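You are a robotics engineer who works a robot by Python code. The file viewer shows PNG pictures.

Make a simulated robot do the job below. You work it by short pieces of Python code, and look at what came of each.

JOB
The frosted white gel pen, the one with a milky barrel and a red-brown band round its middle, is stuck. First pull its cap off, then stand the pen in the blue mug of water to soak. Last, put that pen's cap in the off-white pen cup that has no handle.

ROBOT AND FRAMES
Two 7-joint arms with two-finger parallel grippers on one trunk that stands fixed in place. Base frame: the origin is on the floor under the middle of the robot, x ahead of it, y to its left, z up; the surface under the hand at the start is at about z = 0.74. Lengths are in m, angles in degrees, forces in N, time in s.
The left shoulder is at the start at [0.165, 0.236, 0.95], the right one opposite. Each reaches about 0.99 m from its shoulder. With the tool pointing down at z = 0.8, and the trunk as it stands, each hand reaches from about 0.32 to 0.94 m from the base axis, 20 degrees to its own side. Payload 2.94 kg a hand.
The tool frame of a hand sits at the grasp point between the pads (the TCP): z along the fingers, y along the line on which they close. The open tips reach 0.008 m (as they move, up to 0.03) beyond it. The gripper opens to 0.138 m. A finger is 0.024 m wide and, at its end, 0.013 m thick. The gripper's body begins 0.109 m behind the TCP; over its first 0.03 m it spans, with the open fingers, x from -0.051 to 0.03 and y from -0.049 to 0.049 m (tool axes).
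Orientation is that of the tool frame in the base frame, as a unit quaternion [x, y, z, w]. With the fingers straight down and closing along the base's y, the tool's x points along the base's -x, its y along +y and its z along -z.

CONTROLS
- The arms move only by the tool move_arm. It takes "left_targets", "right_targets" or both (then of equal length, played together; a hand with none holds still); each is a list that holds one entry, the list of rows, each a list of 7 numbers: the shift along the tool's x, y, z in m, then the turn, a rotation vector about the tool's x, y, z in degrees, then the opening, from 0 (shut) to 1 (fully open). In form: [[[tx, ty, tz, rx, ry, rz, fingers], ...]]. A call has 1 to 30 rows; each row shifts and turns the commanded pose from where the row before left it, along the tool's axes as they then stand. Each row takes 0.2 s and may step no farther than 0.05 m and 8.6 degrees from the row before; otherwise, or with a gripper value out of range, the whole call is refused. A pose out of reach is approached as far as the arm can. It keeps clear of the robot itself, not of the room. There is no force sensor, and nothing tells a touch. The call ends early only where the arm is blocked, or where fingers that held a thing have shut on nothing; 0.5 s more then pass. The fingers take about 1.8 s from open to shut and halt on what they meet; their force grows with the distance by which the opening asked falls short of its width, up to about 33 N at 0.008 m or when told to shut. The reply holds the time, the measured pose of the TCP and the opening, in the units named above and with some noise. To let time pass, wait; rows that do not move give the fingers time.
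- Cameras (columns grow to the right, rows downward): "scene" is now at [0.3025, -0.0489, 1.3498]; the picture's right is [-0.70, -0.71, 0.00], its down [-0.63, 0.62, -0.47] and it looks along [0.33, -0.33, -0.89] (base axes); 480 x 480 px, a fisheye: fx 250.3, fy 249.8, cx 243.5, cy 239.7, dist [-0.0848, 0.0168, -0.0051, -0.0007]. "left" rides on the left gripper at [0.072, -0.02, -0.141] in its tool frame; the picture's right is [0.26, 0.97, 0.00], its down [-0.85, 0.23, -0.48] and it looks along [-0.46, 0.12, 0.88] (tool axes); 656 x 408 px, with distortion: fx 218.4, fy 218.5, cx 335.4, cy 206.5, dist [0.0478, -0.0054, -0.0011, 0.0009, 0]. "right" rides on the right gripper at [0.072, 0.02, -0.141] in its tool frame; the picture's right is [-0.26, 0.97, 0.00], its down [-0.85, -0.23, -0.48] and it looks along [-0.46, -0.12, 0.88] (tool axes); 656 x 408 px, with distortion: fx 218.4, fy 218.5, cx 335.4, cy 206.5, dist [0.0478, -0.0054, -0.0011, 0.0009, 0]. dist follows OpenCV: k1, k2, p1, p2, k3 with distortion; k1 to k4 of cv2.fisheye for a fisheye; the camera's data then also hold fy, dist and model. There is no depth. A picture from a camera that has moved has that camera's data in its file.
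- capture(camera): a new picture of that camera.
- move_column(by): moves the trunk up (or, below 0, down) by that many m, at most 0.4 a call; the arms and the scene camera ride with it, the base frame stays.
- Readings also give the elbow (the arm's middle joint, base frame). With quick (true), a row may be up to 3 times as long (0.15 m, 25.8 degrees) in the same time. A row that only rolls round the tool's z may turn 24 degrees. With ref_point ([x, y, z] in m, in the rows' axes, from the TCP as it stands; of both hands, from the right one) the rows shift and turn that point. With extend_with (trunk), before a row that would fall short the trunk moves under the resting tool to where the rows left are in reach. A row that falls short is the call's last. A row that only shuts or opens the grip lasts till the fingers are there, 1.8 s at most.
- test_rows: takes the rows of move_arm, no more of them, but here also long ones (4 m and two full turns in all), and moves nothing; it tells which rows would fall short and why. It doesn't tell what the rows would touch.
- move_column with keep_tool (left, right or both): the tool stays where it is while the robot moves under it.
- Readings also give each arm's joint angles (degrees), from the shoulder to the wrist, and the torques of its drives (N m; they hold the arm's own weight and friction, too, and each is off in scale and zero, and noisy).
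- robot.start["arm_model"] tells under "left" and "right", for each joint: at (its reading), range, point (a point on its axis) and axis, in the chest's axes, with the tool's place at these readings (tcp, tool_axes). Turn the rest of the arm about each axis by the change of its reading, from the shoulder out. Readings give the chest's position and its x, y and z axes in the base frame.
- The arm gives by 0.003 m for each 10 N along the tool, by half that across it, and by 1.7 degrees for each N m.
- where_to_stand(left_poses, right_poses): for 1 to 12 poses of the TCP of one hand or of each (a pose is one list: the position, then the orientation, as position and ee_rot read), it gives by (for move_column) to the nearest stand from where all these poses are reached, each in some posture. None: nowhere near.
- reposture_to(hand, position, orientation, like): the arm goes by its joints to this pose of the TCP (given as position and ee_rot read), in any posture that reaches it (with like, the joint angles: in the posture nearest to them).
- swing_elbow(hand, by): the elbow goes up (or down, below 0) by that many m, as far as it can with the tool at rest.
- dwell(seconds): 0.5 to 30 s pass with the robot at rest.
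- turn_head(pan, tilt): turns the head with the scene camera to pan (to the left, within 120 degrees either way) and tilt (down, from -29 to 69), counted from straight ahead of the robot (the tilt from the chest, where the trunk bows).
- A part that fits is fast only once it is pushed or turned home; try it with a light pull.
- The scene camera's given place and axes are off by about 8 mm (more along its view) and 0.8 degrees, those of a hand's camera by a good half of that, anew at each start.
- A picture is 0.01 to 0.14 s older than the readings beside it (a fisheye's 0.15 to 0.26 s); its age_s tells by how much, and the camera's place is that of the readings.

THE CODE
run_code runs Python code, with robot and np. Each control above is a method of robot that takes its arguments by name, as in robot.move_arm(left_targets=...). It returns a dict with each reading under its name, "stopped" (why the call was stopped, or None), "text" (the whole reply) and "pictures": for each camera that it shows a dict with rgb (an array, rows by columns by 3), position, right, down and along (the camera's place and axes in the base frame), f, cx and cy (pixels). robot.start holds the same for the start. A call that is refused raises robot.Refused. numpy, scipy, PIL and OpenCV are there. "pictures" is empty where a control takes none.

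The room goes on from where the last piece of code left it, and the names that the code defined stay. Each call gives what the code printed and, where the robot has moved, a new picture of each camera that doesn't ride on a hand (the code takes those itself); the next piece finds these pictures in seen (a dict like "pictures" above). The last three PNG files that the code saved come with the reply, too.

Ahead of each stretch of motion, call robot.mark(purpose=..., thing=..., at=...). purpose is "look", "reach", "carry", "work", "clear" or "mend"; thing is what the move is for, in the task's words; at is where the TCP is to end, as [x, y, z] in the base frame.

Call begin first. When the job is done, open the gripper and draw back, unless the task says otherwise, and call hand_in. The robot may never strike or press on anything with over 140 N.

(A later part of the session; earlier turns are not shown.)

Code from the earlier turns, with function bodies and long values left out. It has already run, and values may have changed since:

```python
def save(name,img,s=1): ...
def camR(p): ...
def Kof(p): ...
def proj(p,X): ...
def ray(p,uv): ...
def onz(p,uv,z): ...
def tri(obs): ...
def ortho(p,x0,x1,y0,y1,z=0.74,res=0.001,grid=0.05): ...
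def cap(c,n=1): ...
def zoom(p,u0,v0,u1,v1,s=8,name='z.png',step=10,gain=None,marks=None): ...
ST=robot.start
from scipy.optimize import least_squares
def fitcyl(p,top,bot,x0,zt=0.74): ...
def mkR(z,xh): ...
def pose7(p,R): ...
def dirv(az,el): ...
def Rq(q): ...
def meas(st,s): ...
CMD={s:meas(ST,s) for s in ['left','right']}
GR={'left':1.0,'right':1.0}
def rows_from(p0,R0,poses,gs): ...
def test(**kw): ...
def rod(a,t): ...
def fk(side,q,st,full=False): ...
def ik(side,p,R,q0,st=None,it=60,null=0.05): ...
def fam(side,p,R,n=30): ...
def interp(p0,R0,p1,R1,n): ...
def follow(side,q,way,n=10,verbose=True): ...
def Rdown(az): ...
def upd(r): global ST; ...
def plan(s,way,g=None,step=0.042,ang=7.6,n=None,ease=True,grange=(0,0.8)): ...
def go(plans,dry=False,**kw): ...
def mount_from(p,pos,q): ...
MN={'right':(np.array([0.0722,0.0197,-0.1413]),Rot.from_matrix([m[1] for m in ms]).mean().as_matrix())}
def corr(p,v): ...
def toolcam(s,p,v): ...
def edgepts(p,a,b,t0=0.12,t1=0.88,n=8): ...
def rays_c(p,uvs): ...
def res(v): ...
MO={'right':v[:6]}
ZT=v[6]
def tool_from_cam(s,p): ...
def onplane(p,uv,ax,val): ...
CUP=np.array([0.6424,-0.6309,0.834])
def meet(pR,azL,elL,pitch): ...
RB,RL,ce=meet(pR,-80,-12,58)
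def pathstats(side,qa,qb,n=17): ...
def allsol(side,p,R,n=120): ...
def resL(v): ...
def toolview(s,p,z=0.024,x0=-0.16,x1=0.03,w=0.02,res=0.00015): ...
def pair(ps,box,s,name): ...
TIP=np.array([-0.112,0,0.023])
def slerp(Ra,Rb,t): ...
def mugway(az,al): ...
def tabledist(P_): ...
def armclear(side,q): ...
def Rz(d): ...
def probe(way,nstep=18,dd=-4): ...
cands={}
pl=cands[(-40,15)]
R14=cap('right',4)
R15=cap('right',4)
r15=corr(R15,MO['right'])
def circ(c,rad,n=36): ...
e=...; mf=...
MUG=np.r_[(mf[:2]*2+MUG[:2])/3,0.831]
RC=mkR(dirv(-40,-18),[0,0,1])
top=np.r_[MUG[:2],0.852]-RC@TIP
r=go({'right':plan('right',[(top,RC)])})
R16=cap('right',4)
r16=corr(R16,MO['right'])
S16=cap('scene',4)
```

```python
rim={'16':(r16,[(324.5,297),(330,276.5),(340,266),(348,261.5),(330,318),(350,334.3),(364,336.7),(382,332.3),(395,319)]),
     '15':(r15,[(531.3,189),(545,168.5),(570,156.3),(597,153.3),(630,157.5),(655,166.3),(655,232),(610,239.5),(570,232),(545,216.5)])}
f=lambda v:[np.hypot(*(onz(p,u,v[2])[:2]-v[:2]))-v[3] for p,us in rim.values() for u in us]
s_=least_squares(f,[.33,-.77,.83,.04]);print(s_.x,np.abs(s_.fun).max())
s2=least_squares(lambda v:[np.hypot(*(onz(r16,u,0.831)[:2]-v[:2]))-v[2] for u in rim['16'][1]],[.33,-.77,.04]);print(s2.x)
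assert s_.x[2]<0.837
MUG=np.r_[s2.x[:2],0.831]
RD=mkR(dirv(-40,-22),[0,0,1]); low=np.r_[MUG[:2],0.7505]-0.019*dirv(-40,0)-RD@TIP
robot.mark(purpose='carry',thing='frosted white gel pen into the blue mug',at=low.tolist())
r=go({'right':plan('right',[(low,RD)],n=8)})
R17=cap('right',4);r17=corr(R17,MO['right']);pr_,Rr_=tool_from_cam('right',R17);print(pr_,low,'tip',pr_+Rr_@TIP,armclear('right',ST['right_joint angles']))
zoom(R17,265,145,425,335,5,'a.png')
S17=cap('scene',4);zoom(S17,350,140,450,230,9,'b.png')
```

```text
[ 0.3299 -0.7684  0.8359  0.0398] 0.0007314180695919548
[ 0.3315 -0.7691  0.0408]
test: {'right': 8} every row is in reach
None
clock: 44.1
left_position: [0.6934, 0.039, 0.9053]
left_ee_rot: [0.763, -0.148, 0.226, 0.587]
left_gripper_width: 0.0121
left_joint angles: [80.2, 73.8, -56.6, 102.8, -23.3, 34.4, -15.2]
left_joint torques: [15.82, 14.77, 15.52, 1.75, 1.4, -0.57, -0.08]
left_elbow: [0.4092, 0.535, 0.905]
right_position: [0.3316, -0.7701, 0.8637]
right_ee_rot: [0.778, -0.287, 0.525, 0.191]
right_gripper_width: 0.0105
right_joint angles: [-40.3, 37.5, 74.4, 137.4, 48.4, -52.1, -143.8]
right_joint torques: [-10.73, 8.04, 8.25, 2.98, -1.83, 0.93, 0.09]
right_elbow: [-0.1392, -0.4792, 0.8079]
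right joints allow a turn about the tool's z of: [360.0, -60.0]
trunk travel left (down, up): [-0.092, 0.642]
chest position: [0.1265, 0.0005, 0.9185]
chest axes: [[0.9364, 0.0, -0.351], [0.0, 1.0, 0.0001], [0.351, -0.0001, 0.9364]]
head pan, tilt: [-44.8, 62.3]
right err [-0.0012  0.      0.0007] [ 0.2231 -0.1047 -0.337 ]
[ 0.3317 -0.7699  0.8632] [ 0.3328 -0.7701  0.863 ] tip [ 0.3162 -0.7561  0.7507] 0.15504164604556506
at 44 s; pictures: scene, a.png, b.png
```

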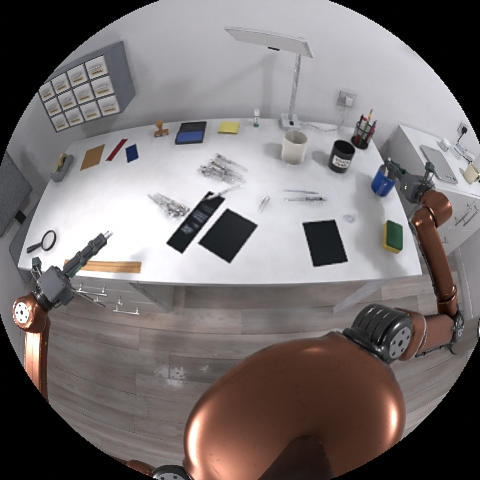

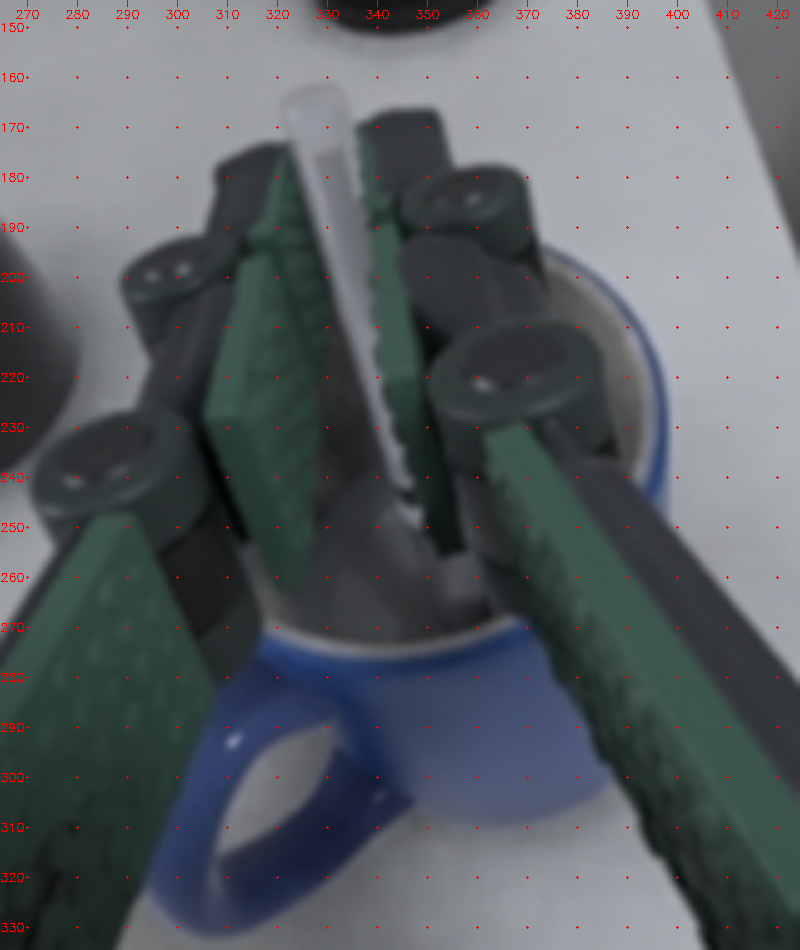

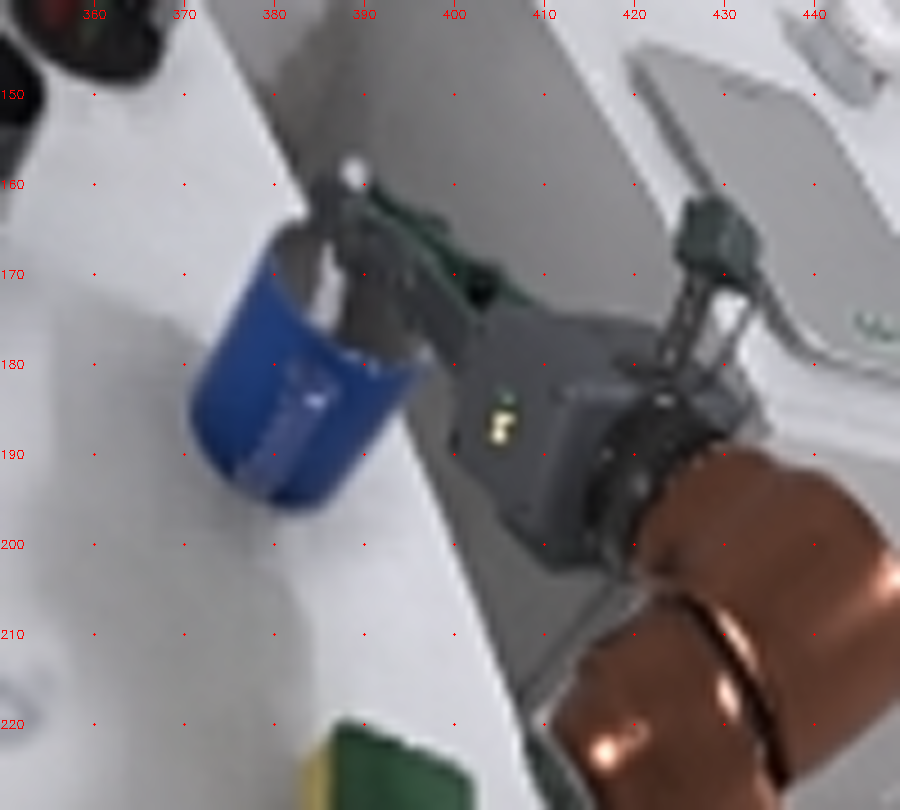

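```python
back=low-RD[:,2]*0.07+[0,0,0.06]
robot.mark(purpose='clear',thing='frosted white gel pen',at=back.tolist())
GR['right']=0.27
rows,poses=plan('right',[(back,RD)],g=0.45,n=4)
r=go({'right':([[0,0,0,0,0,0,0.27]]+rows,poses)})
R18=cap('right',6);r18=corr(R18,MO['right']);S18=cap('scene',4)
save('a.png',R18['rgb'],2);zoom(R18,290,170,410,320,7,'b.png',gain=(0,190));zoom(S18,350,130,450,220,9,'c.png')
```

```text
test: {'right': 5} every row is in reach
None
clock: 46.4
left_position: [0.6933, 0.039, 0.9052]
left_ee_rot: [0.763, -0.148, 0.226, 0.587]
left_gripper_width: 0.0121
left_joint angles: [79.7, 73.5, -56.7, 102.6, -23.2, 34.5, -15.5]
left_joint torques: [15.48, 14.38, 14.8, 0.93, 1.3, -0.68, -0.2]
left_elbow: [0.4097, 0.534, 0.9024]
right_position: [0.2829, -0.7273, 0.9511]
right_ee_rot: [0.778, -0.287, 0.525, 0.191]
right_gripper_width: 0.062
right_joint angles: [-51.3, 34.4, 93.0, 143.1, 66.2, -54.6, -143.8]
right_joint torques: [-12.17, 5.79, 7.33, -1.45, -1.78, 1.11, 0.01]
right_elbow: [-0.1827, -0.4445, 0.8666]
right joints allow a turn about the tool's z of: [340.0, -30.0]
trunk travel left (down, up): [-0.092, 0.642]
chest position: [0.1256, 0.0003, 0.9219]
chest axes: [[0.9378, 0.0001, -0.3473], [-0.0001, 1.0, 0.0002], [0.3473, -0.0001, 0.9378]]
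head pan, tilt: [-44.8, 62.3]
right err [-0.0001  0.0011  0.0019] [ 0.2231 -0.1047 -0.337 ]
at 46 s; pictures: scene, a.png, b.png, c.png
```

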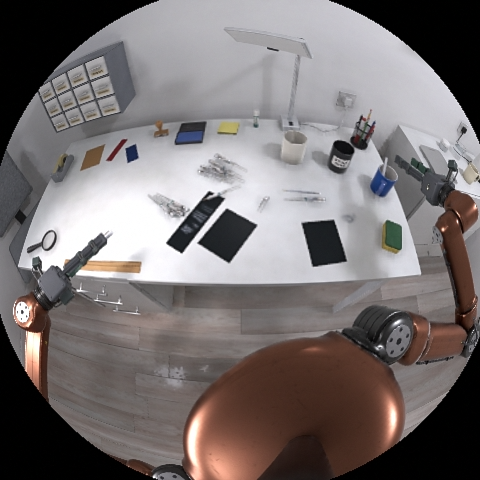

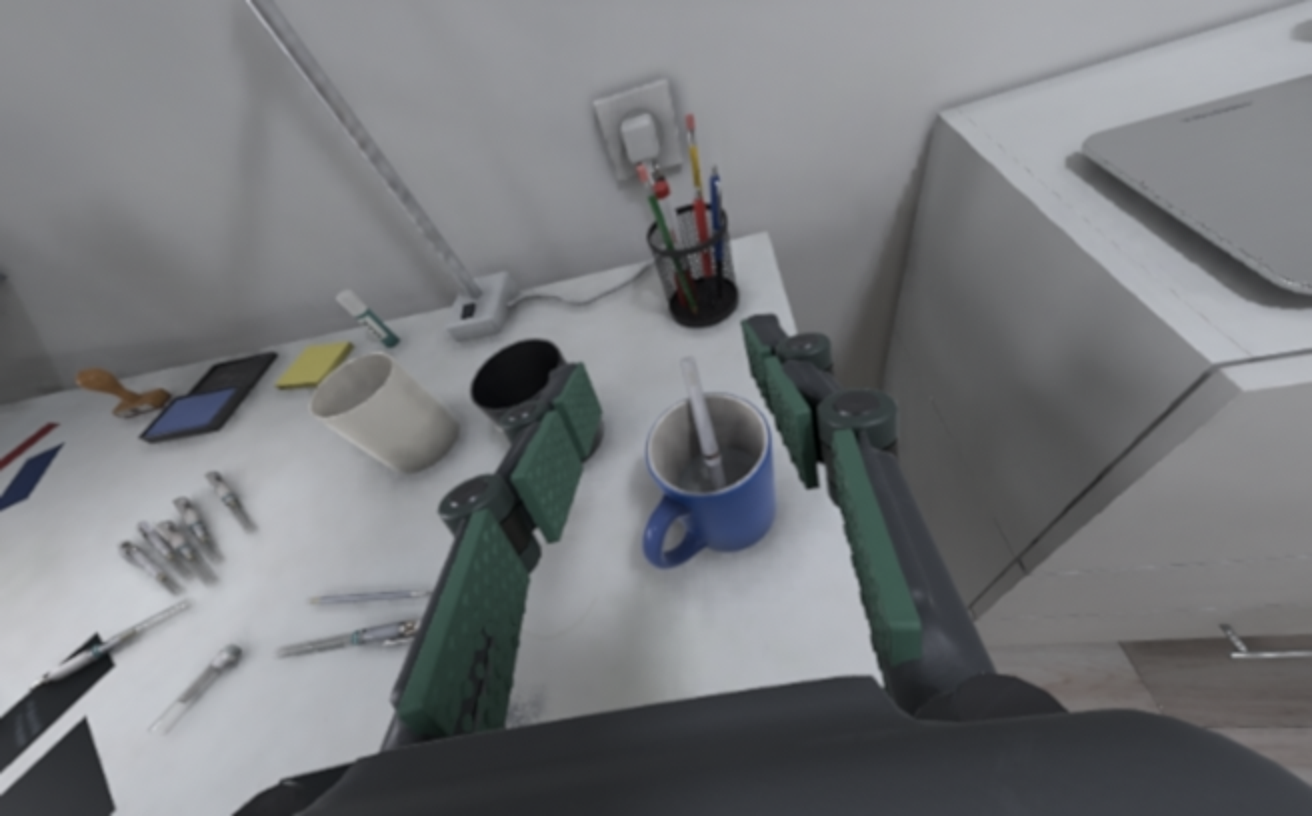

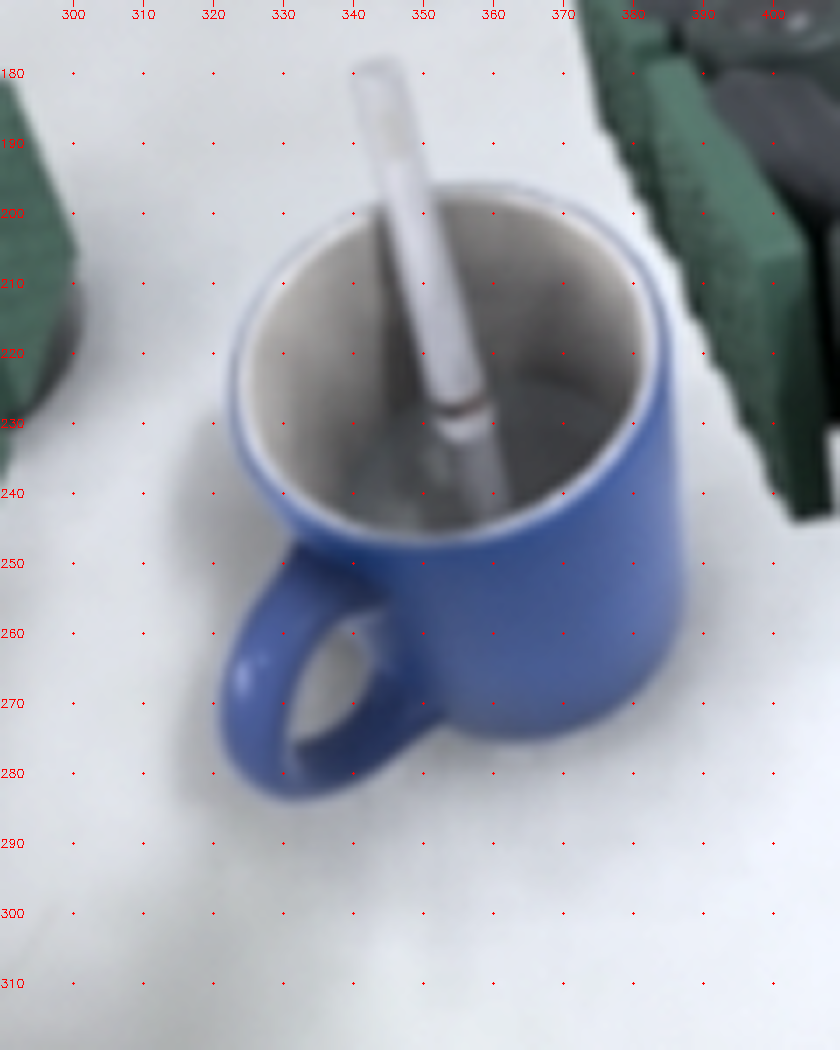

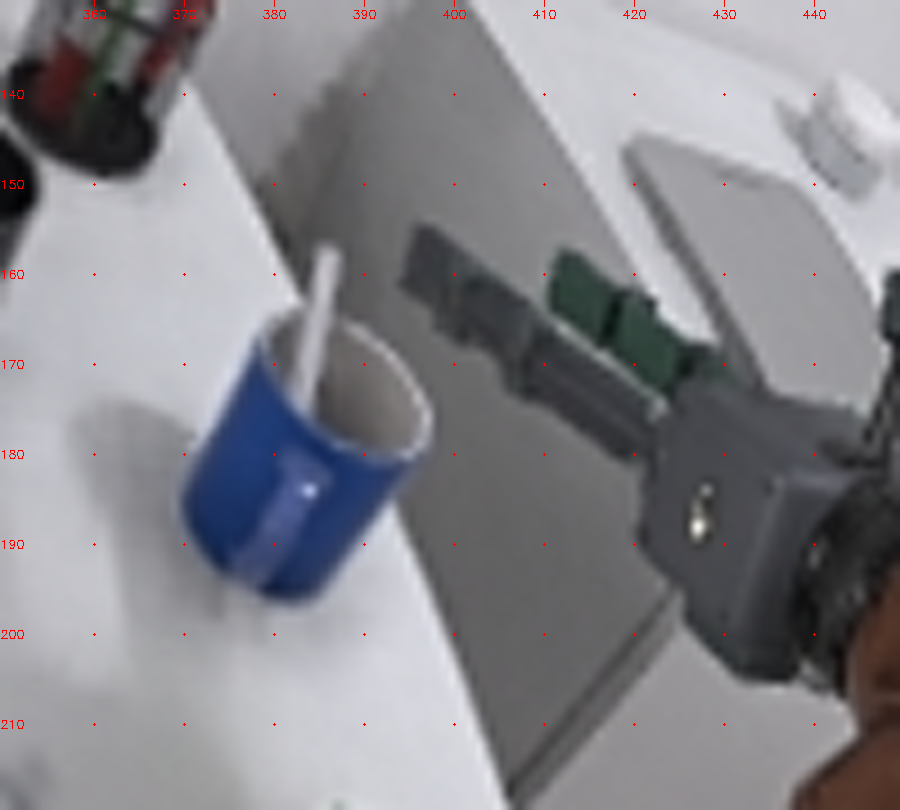

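```python
zoom(R18,145,165,240,245,10,'a.png',marks=np.r_[proj(r18,circ(CUP,0.0406)),proj(r18,circ([CUP[0],CUP[1],ZT],0.039))])
def cupway(az,el,back,h,azb=None):
    RE=mkR(dirv(az,el),[0,0,1]); capc=CUP+[0,0,h]-back*dirv(az if azb is None else azb,0); pe=capc-RE[:,2]*0.036
    return [([.68,-.30,.905],slerp(RL,RE,0.65)),(pe,RE)]
for az in [-62,-66,-70]:
    for el in [-6,-12,-18]:
        ok=None
        for bk in [0.03,0.025,0.02,0.016,0.012,0.008,0.004,0.0]:
            pl=plan('left',cupway(az,el,bk,0.025))
            t=robot.test_rows(left_targets=[pl[0]])['text']
            if 'fall short' in t: break
            ok=bk
        print(az,el,ok,t[:170])
```

```text
-62 -6 0.0 every row is in reach
-62 -12 0.0 every row is in reach
-62 -18 0.0 every row is in reach
-66 -6 0.0 every row is in reach
-66 -12 0.0 every row is in reach
-66 -18 0.0 every row is in reach
-70 -6 0.0 every row is in reach
-70 -12 0.0 every row is in reach
-70 -18 0.0 every row is in reach
at 46 s; pictures: scene, a.png
```

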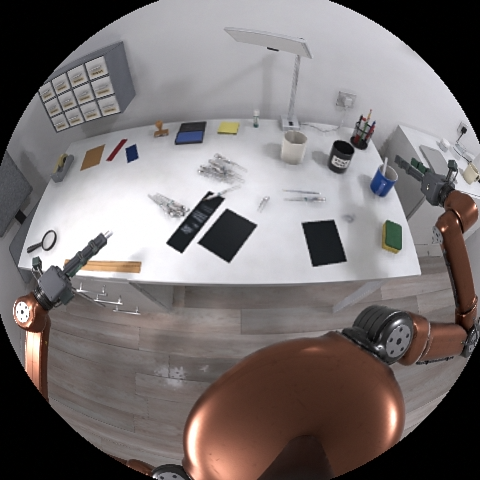

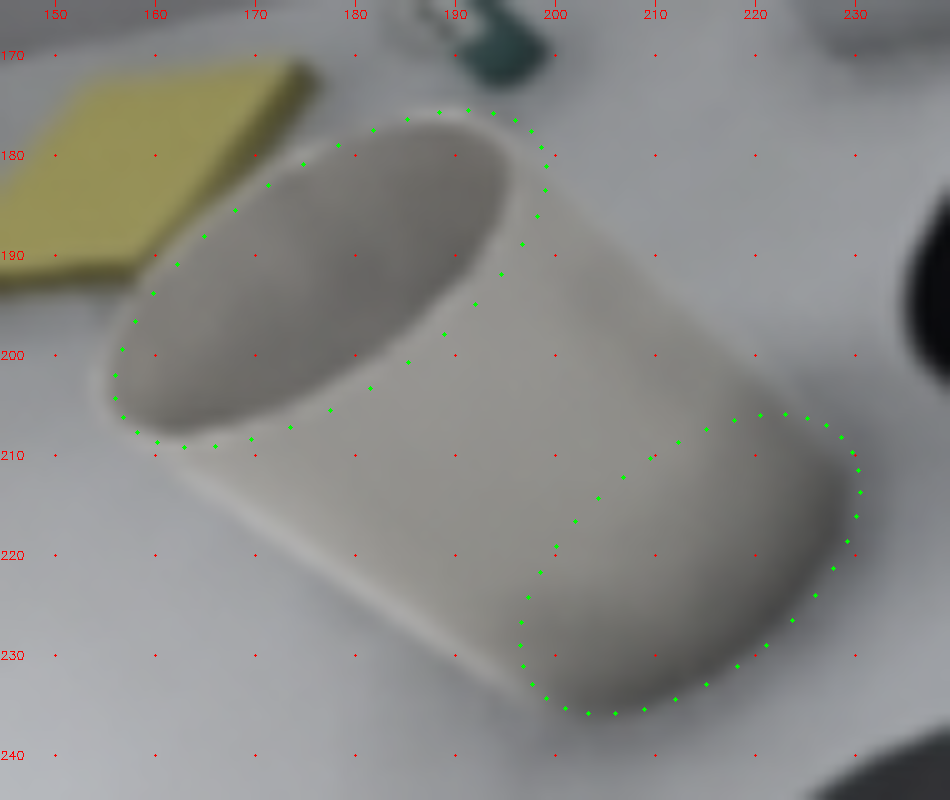

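```python
cf,e=fitcyl(r18,[(153.5,203),(160,190.5),(175,179.3),(189,175),(197.5,182),(190,195.5),(175,206),(162,209.3)],[(204,235.7),(215,232.5),(225,223),(229.7,214)],[.64,-.63,.84,.04],ZT);print(cf,e)
CUP=np.array([0.6424,-0.6295,0.837])
for az in [-64,-68,-72]:
    for el in [-20,-25,-30,-35]:
        ok=None
        for bk in [0.02,0.012,0.008,0.004,0.0,-0.005,-0.01]:
            pl=plan('left',cupway(az,el,bk,0.012))
            t=robot.test_rows(left_targets=[pl[0]])['text']
            if 'fall short' in t: break
            ok=bk
        q,e,elb=ik('left',*cupway(az,el,0.003,0.012)[-1],[120,-14,-68,30,-110,20,25],it=150)
        print(az,el,ok,q.round(),round(e,4),elb.round(2),t[:130])
```

```text
[ 0.6463 -0.629   0.8345  0.0418] 0.000991461281978771
-64 -20 -0.01 [128. -19. -81.  21. -82.  19.   7.] 0.0 [ 0.41 -0.05  0.96] every row is in reach
-64 -25 -0.005 [131. -23. -88.  11. -59.  25.  -8.] 0.0085 [ 0.39 -0.07  0.96] left hand would fall short: row 17 (row 17: joint 2 at its end (1 is at the shoulder); short by 0.016 m and 1.0 degrees; another p
-64 -30 0.004 [ 145.  -23. -147.   20.   37.   24.  -28.] 0.0799 [ 0.38 -0.07  1.  ] left hand would fall short: row 17 (row 17: joint 2 at its end (1 is at the shoulder); short by 0.02 m and 1.0 degrees; the last p
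-64 -35 None [ 152.  -20. -147.   30.   41.   27.  -31.] 0.1677 [ 0.38 -0.07  1.  ] left hand would fall short: row 16 (row 16: joint 2 at its end (1 is at the shoulder); short by 0.012 m and 1.0 degrees; another p
-68 -20 -0.01 [126. -19. -83.  20. -64.  17. -13.] 0.0 [ 0.42 -0.04  0.95] every row is in reach
-68 -25 -0.005 [ 131.  -23. -103.   12.  -31.   24.  -23.] 0.0 [ 0.39 -0.06  0.95] left hand would fall short: row 17 (row 17: joint 2 at its end (1 is at the shoulder); short by 0.02 m and 1.0 degrees; the last p
-68 -30 0.012 [ 144.  -23. -147.   22.   48.   25.  -40.] 0.0888 [ 0.38 -0.07  1.  ] left hand would fall short: row 17 (row 17: joint 2 at its end (1 is at the shoulder); short by 0.008 m and 0.0 degrees; another p
-68 -35 None [ 146.  -23. -147.   16.   52.   36.  -32.] 0.0771 [ 0.37 -0.06  1.04] left hand would fall short: row 16 (row 16: joint 2 at its end (1 is at the shoulder); short by 0.016 m and 1.0 degrees; another p
-72 -20 -0.01 [125. -19. -89.  20. -39.  17. -33.] 0.0 [ 0.42 -0.04  0.94] every row is in reach
-72 -25 -0.005 [ 133.  -22. -124.   17.    8.   21.  -42.] 0.0 [ 0.4  -0.06  0.96] left hand would fall short: row 17 (row 17: joint 2, 7 at its end (1 is at the shoulder); short by 0.009 m and 0.0 degrees; the la
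-72 -30 0.012 [ 142.  -23. -147.   17.   57.   30.  -46.] 0.0626 [ 0.38 -0.07  1.  ] left hand would fall short: row 17 (row 17: joint 2, 4 at its end (1 is at the shoulder); short by 0.018 m and 1.0 degrees; anothe
-72 -35 None [ 152.  -19. -147.   34.   61.   31.  -52.] 0.1793 [ 0.38 -0.07  1.  ] left hand would fall short: row 16 (row 16: joint 2 at its end (1 is at the shoulder); short by 0.02 m and 1.0 degrees; the last p
at 46 s; pictures: scene
```

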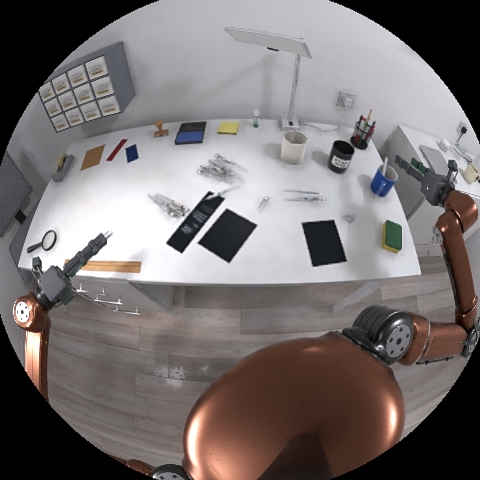

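```python
CUP=np.array([0.6435,-0.6298,0.837])
w=cupway(-66,-21,0.012,0.040); RE=w[-1][1]
pl=plan('left',w)
for p,R in pl[1][-6:]: print(p.round(3),'cap mouth',(p+R[:,2]*0.067).round(3))
robot.mark(purpose='carry',thing="the pen's cap to the off-white pen cup",at=cupway(-66,-21,0.003,0.016)[-1][0].tolist())
r=go({'left':pl})
L19=cap('left',4);l19=corr(L19,MO['left']);R19=cap('right',4);r19=corr(R19,MO['right']);S19=cap('scene',4)
pl_,Rl_=tool_from_cam('left',L19);print(pl_,CMD['left'][0],armclear('left',ST['left_joint angles']))
zoom(L19,265,135,405,285,6,'a.png',marks=proj(l19,circ(CUP,0.041)))
zoom(R19,80,135,240,245,7,'b.png');zoom(S19,250,100,330,180,10,'c.png')
```

```text
[ 0.667 -0.404  0.902] cap mouth [ 0.689 -0.463  0.879]
[ 0.659 -0.445  0.9  ] cap mouth [ 0.682 -0.503  0.876]
[ 0.65  -0.486  0.897] cap mouth [ 0.674 -0.544  0.874]
[ 0.641 -0.527  0.895] cap mouth [ 0.665 -0.585  0.871]
[ 0.63  -0.568  0.891] cap mouth [ 0.655 -0.625  0.867]
[ 0.625 -0.588  0.89 ] cap mouth [ 0.65  -0.645  0.866]
test: {'left': 16} every row is in reach
None
clock: 50.1
left_position: [0.6276, -0.5898, 0.8881]
left_ee_rot: [0.694, -0.446, 0.475, 0.308]
left_gripper_width: 0.0121
left_joint angles: [136.6, -14.4, -104.4, 27.9, -43.8, 13.9, -3.5]
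left_joint torques: [17.18, 21.06, 6.44, -7.18, 1.37, -1.8, -0.22]
left_elbow: [0.4199, -0.0372, 1.0003]
right_position: [0.2831, -0.7278, 0.9507]
right_ee_rot: [0.778, -0.287, 0.525, 0.191]
right_gripper_width: 0.062
right_joint angles: [-51.3, 34.4, 93.0, 143.0, 66.2, -54.6, -143.8]
right_joint torques: [-11.93, 5.64, 7.31, -1.15, -1.87, 1.05, 0.02]
right_elbow: [-0.1827, -0.4445, 0.8666]
left joints allow a turn about the tool's z of: [170.0, -320.0]
trunk travel left (down, up): [-0.092, 0.642]
chest position: [0.1257, -0.0, 0.9218]
chest axes: [[0.9377, 0.0003, -0.3475], [-0.0001, 1.0, 0.0005], [0.3475, -0.0004, 0.9377]]
head pan, tilt: [-44.8, 62.3]
left err [ 0.0027 -0.0017 -0.0018] [-0.0152  0.2319  0.3967]
[ 0.6265 -0.5883  0.888 ] [ 0.6249 -0.5881  0.8899] 0.2446210133072556
at 50 s; pictures: scene, a.png, b.png, c.png
```

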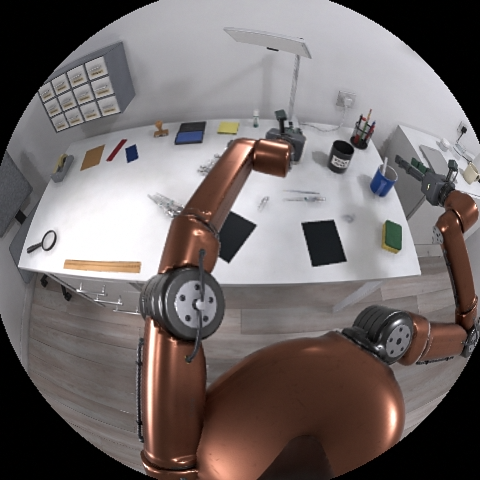

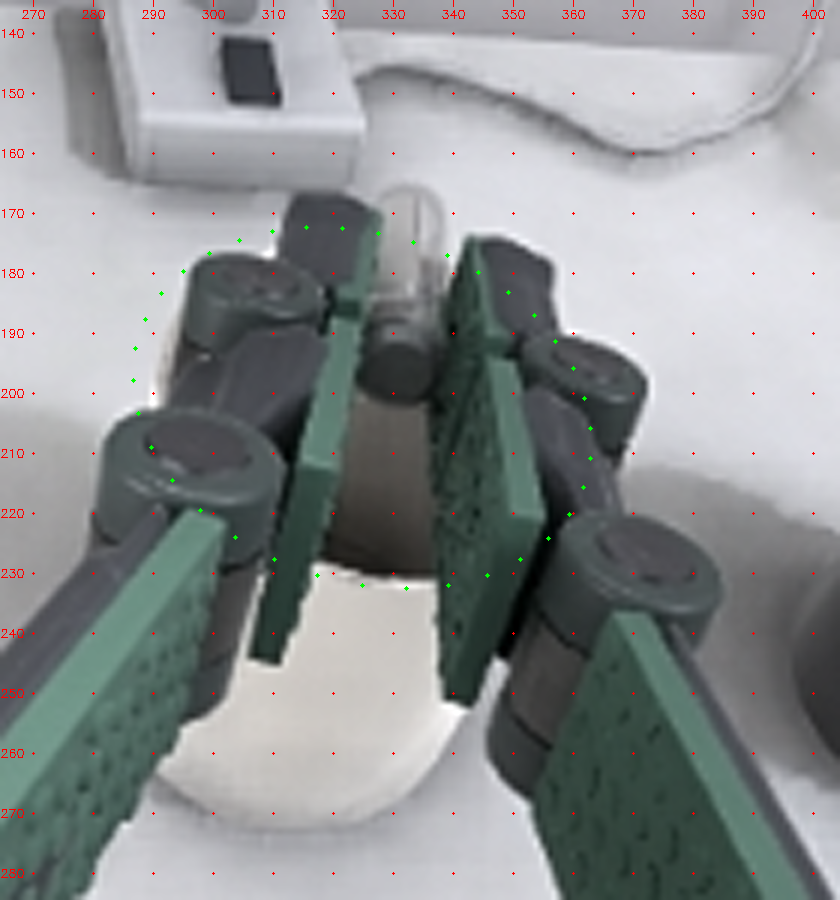

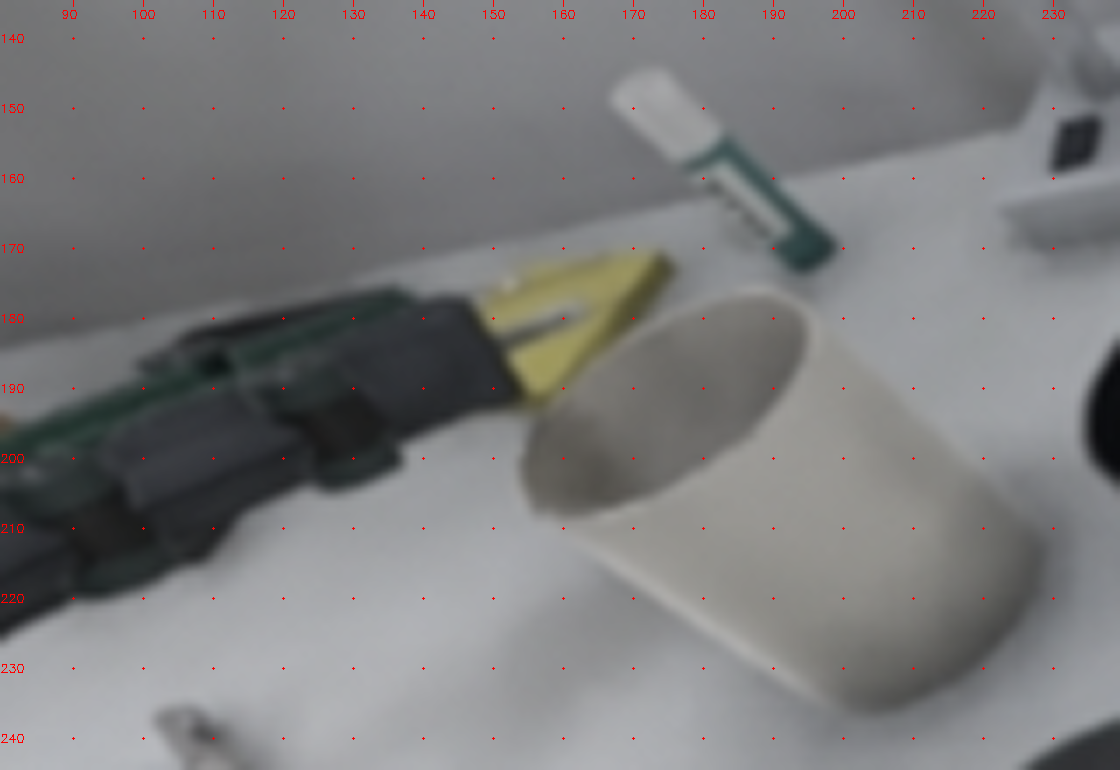

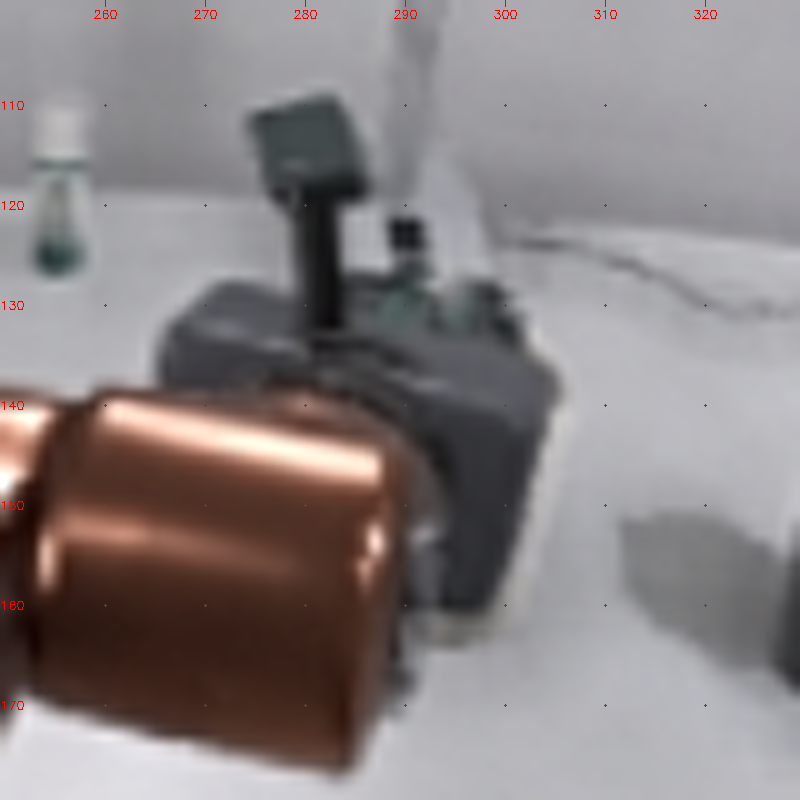

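```python
pe=cupway(-66,-21,0.003,0.018)[-1][0]+RE[:,1]*0.004
robot.mark(purpose='carry',thing="the pen's cap to the off-white pen cup",at=pe.tolist())
r=go({'left':plan('left',[(pe,RE)],n=3)})
L20=cap('left',4);l20=corr(L20,MO['left']);R20=cap('right',4);r20=corr(R20,MO['right'])
pl_,Rl_=tool_from_cam('left',L20);print(pl_,pe,'cap centre - cup',pl_+Rl_[:,2]*0.036-CUP)
foot=np.array([np.r_[(pl_+Rl_[:,2]*d)[:2],0.836] for d in (0.005,0.036,0.067)])
zoom(L20,265,135,405,295,6,'a.png',marks=np.r_[proj(l20,circ(CUP,0.041)),proj(l20,foot)])
zoom(R20,80,135,240,245,7,'b.png',marks=proj(r20,foot))
```

```text
test: {'left': 3} every row is in reach
None
clock: 51.6
left_position: [0.6254, -0.5993, 0.8672]
left_ee_rot: [0.693, -0.446, 0.474, 0.308]
left_gripper_width: 0.0121
left_joint angles: [132.8, -18.9, -102.9, 21.1, -42.5, 14.9, -9.0]
left_joint torques: [17.07, 21.54, 5.81, -6.6, 1.38, -1.88, -0.11]
left_elbow: [0.4078, -0.0517, 0.9683]
right_position: [0.2835, -0.7281, 0.9491]
right_ee_rot: [0.778, -0.287, 0.525, 0.191]
right_gripper_width: 0.062
right_joint angles: [-51.3, 34.4, 93.0, 143.0, 66.2, -54.6, -143.8]
right_joint torques: [-12.17, 5.82, 7.26, -0.79, -1.87, 1.04, 0.03]
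right_elbow: [-0.1827, -0.4445, 0.8666]
left joints allow a turn about the tool's z of: [160.0, -310.0]
trunk travel left (down, up): [-0.092, 0.642]
chest position: [0.1257, -0.0001, 0.9218]
chest axes: [[0.9377, 0.0002, -0.3474], [0.0, 1.0, 0.0006], [0.3474, -0.0006, 0.9377]]
head pan, tilt: [-44.8, 62.3]
left err [ 0.0004 -0.0013 -0.0007] [0.0009 0.2569 0.3103]
[ 0.6259 -0.5983  0.8665] [ 0.625  -0.598   0.8679] cap centre - cup [-0.0038  0.0008  0.0165]
at 52 s; pictures: scene, a.png, b.png
```

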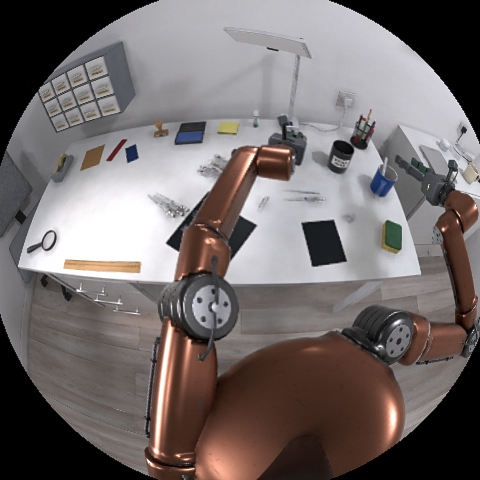

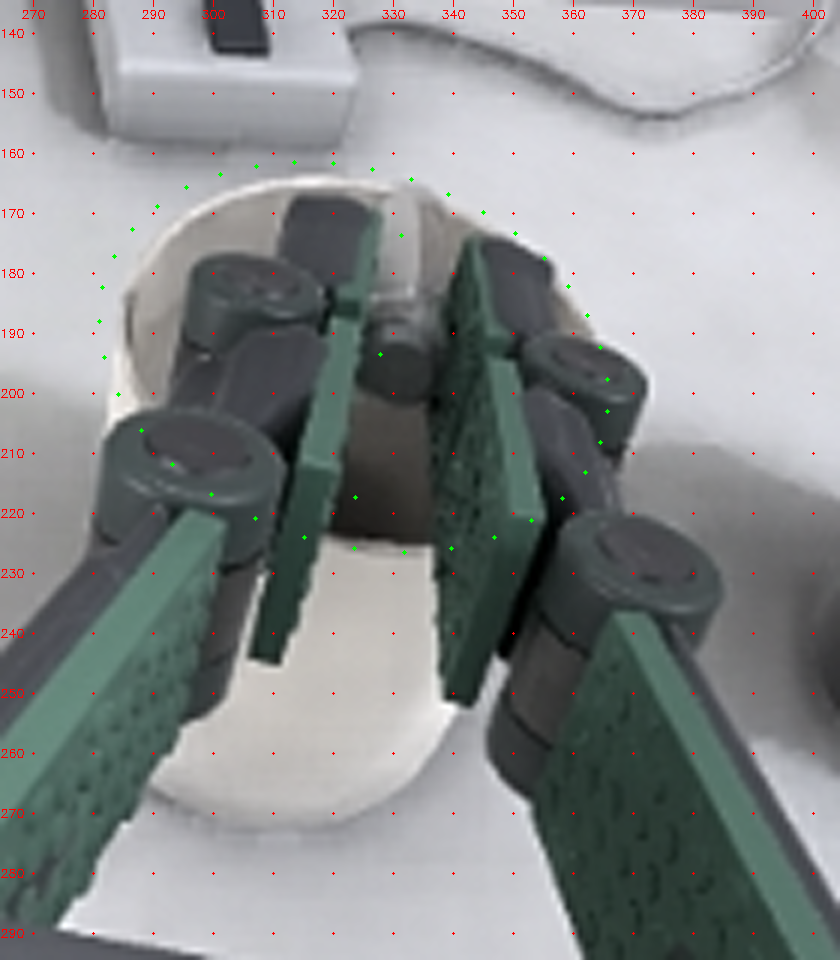

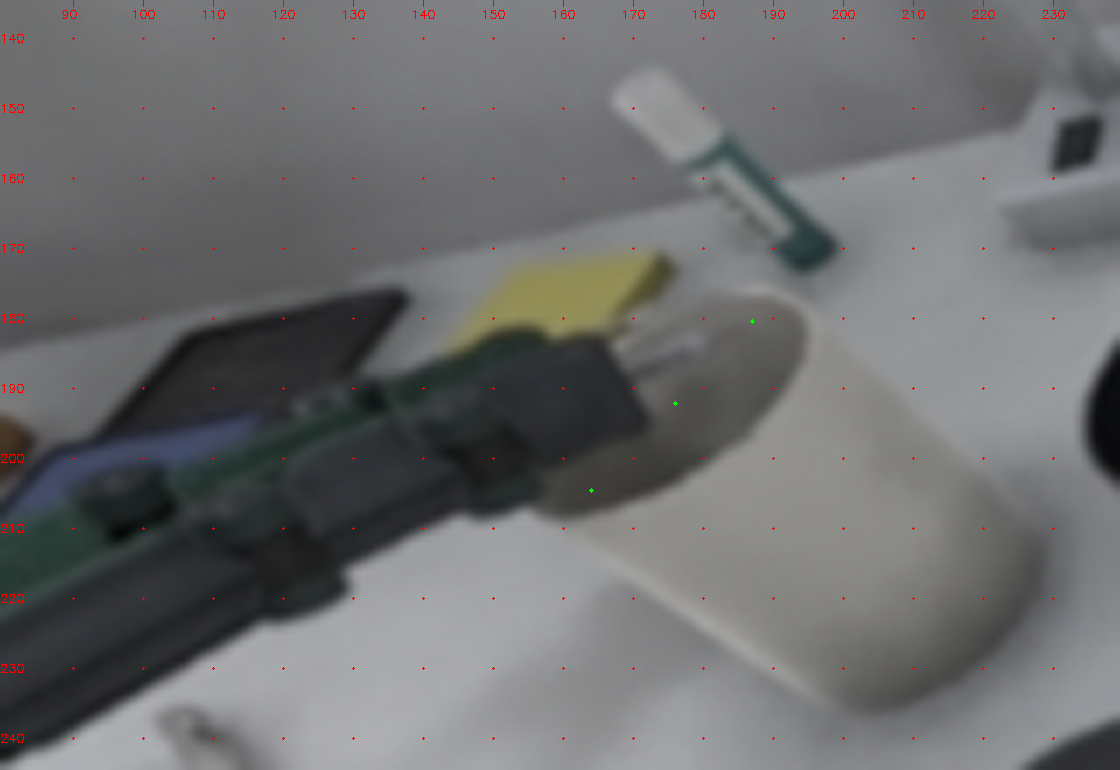

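```python
up=pe-0.045*dirv(-64,0)+[0,0,0.10]
robot.mark(purpose='clear',thing="the pen's cap",at=up.tolist())
GR['left']=0.25
rows,poses=plan('left',[(up,RE)],g=0.6,n=5,grange=(0.2,1.0))
r=go({'left':([[0,0,0,0,0,0,0.25]]*2+rows,poses)})
L21=cap('left',10);R21=cap('right',6);S21=cap('scene',4)
zoom(L21,280,190,365,290,10,'a.png',gain=(0,170));save('b.png',L21['rgb'],2);save('c.png',R21['rgb'],2)
```

```text
test: {'left': 7} every row is in reach
None
clock: 54.1
left_position: [0.6054, -0.5578, 0.9677]
left_ee_rot: [0.69, -0.449, 0.477, 0.308]
left_gripper_width: 0.0823
left_joint angles: [148.3, -3.8, -106.2, 43.3, -46.0, 13.4, 8.7]
left_joint torques: [16.43, 27.44, 6.93, -8.4, 1.32, -1.74, -0.13]
left_elbow: [0.4159, -0.0003, 1.0894]
right_position: [0.2834, -0.728, 0.9491]
right_ee_rot: [0.778, -0.286, 0.526, 0.191]
right_gripper_width: 0.062
right_joint angles: [-51.3, 34.4, 93.0, 143.0, 66.2, -54.6, -143.8]
right_joint torques: [-13.04, 6.3, 7.37, -1.08, -1.79, 0.99, 0.08]
right_elbow: [-0.1827, -0.4445, 0.8666]
left joints allow a turn about the tool's z of: [190.0, -320.0]
trunk travel left (down, up): [-0.092, 0.642]
chest position: [0.1257, -0.0001, 0.9217]
chest axes: [[0.9377, 0.0002, -0.3475], [0.0, 1.0, 0.0006], [0.3475, -0.0006, 0.9377]]
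head pan, tilt: [-44.8, 62.3]
left err [ 0.0002 -0.0003 -0.0002] [-0.0961 -0.2502  0.0242]
at 54 s; pictures: scene, a.png, b.png, c.png
```

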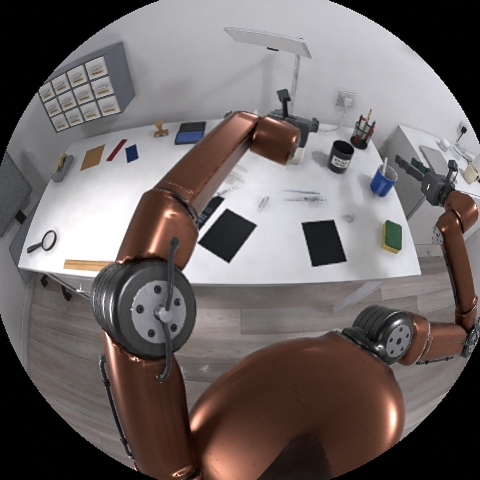

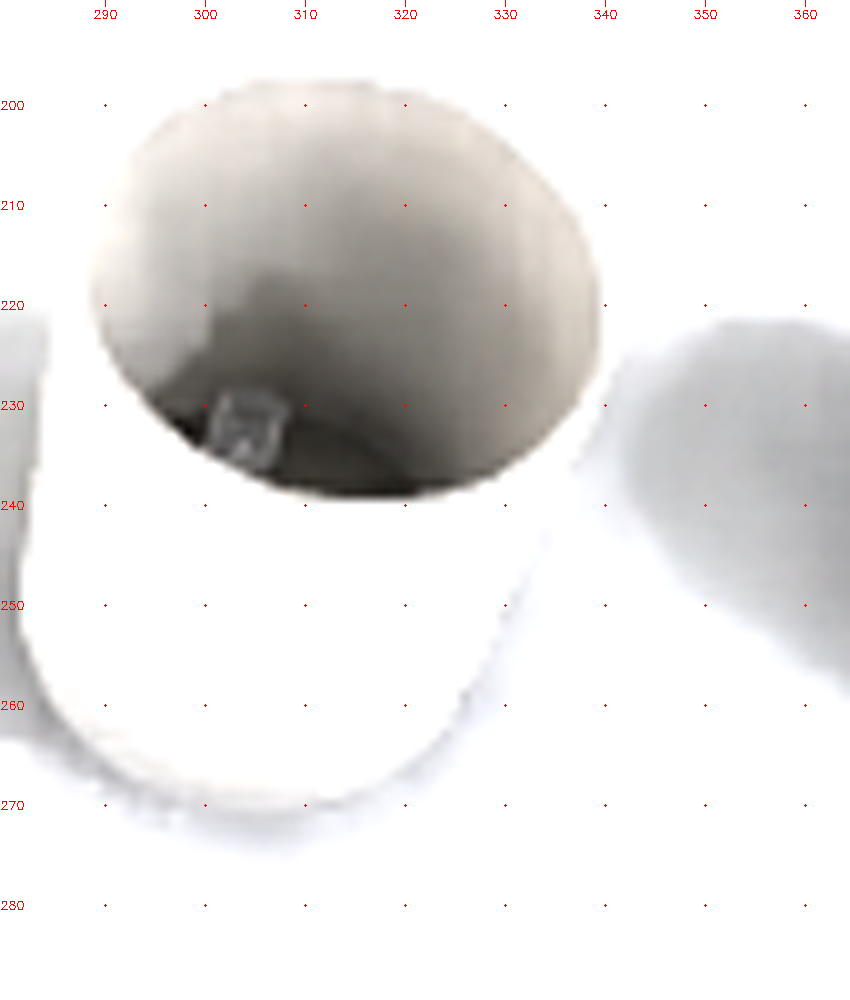

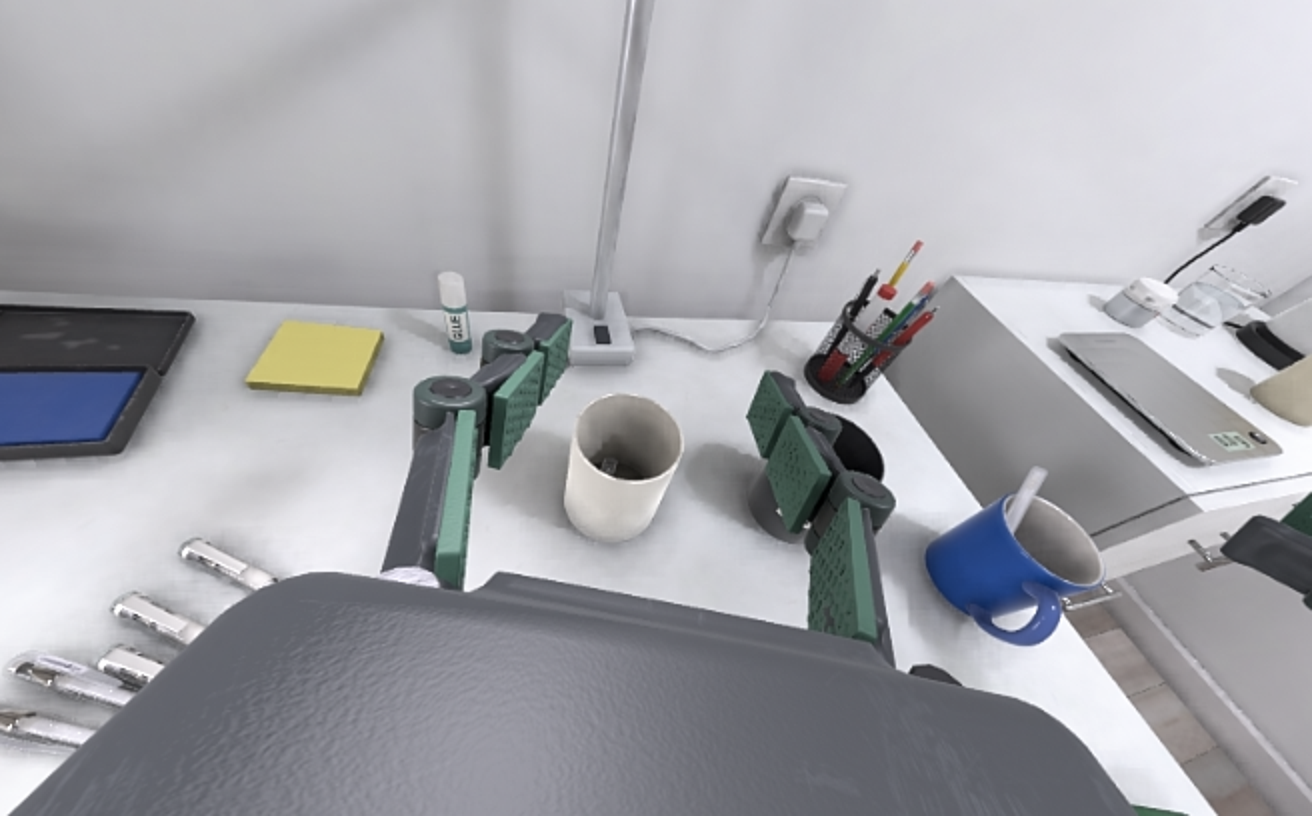

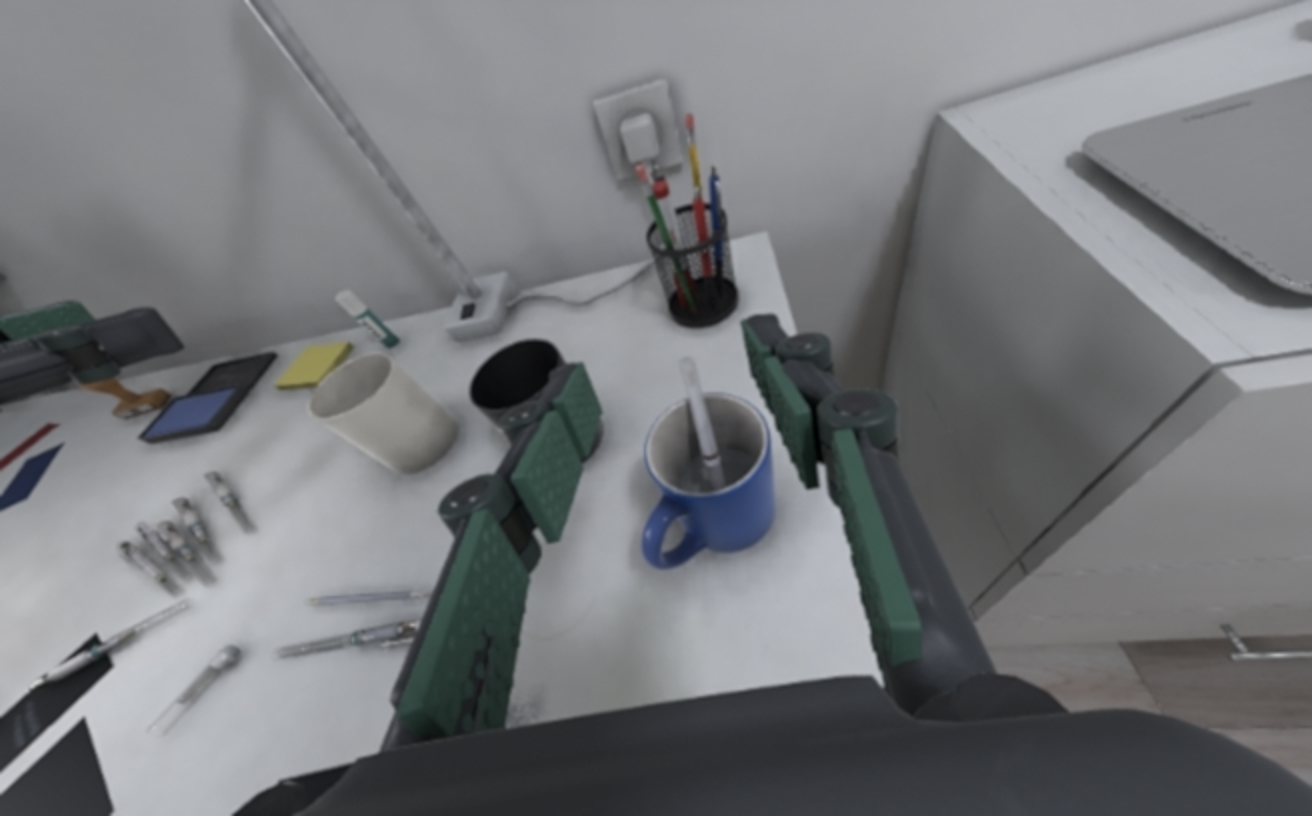

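Request:
hand_in()

```text
Handed in.
```

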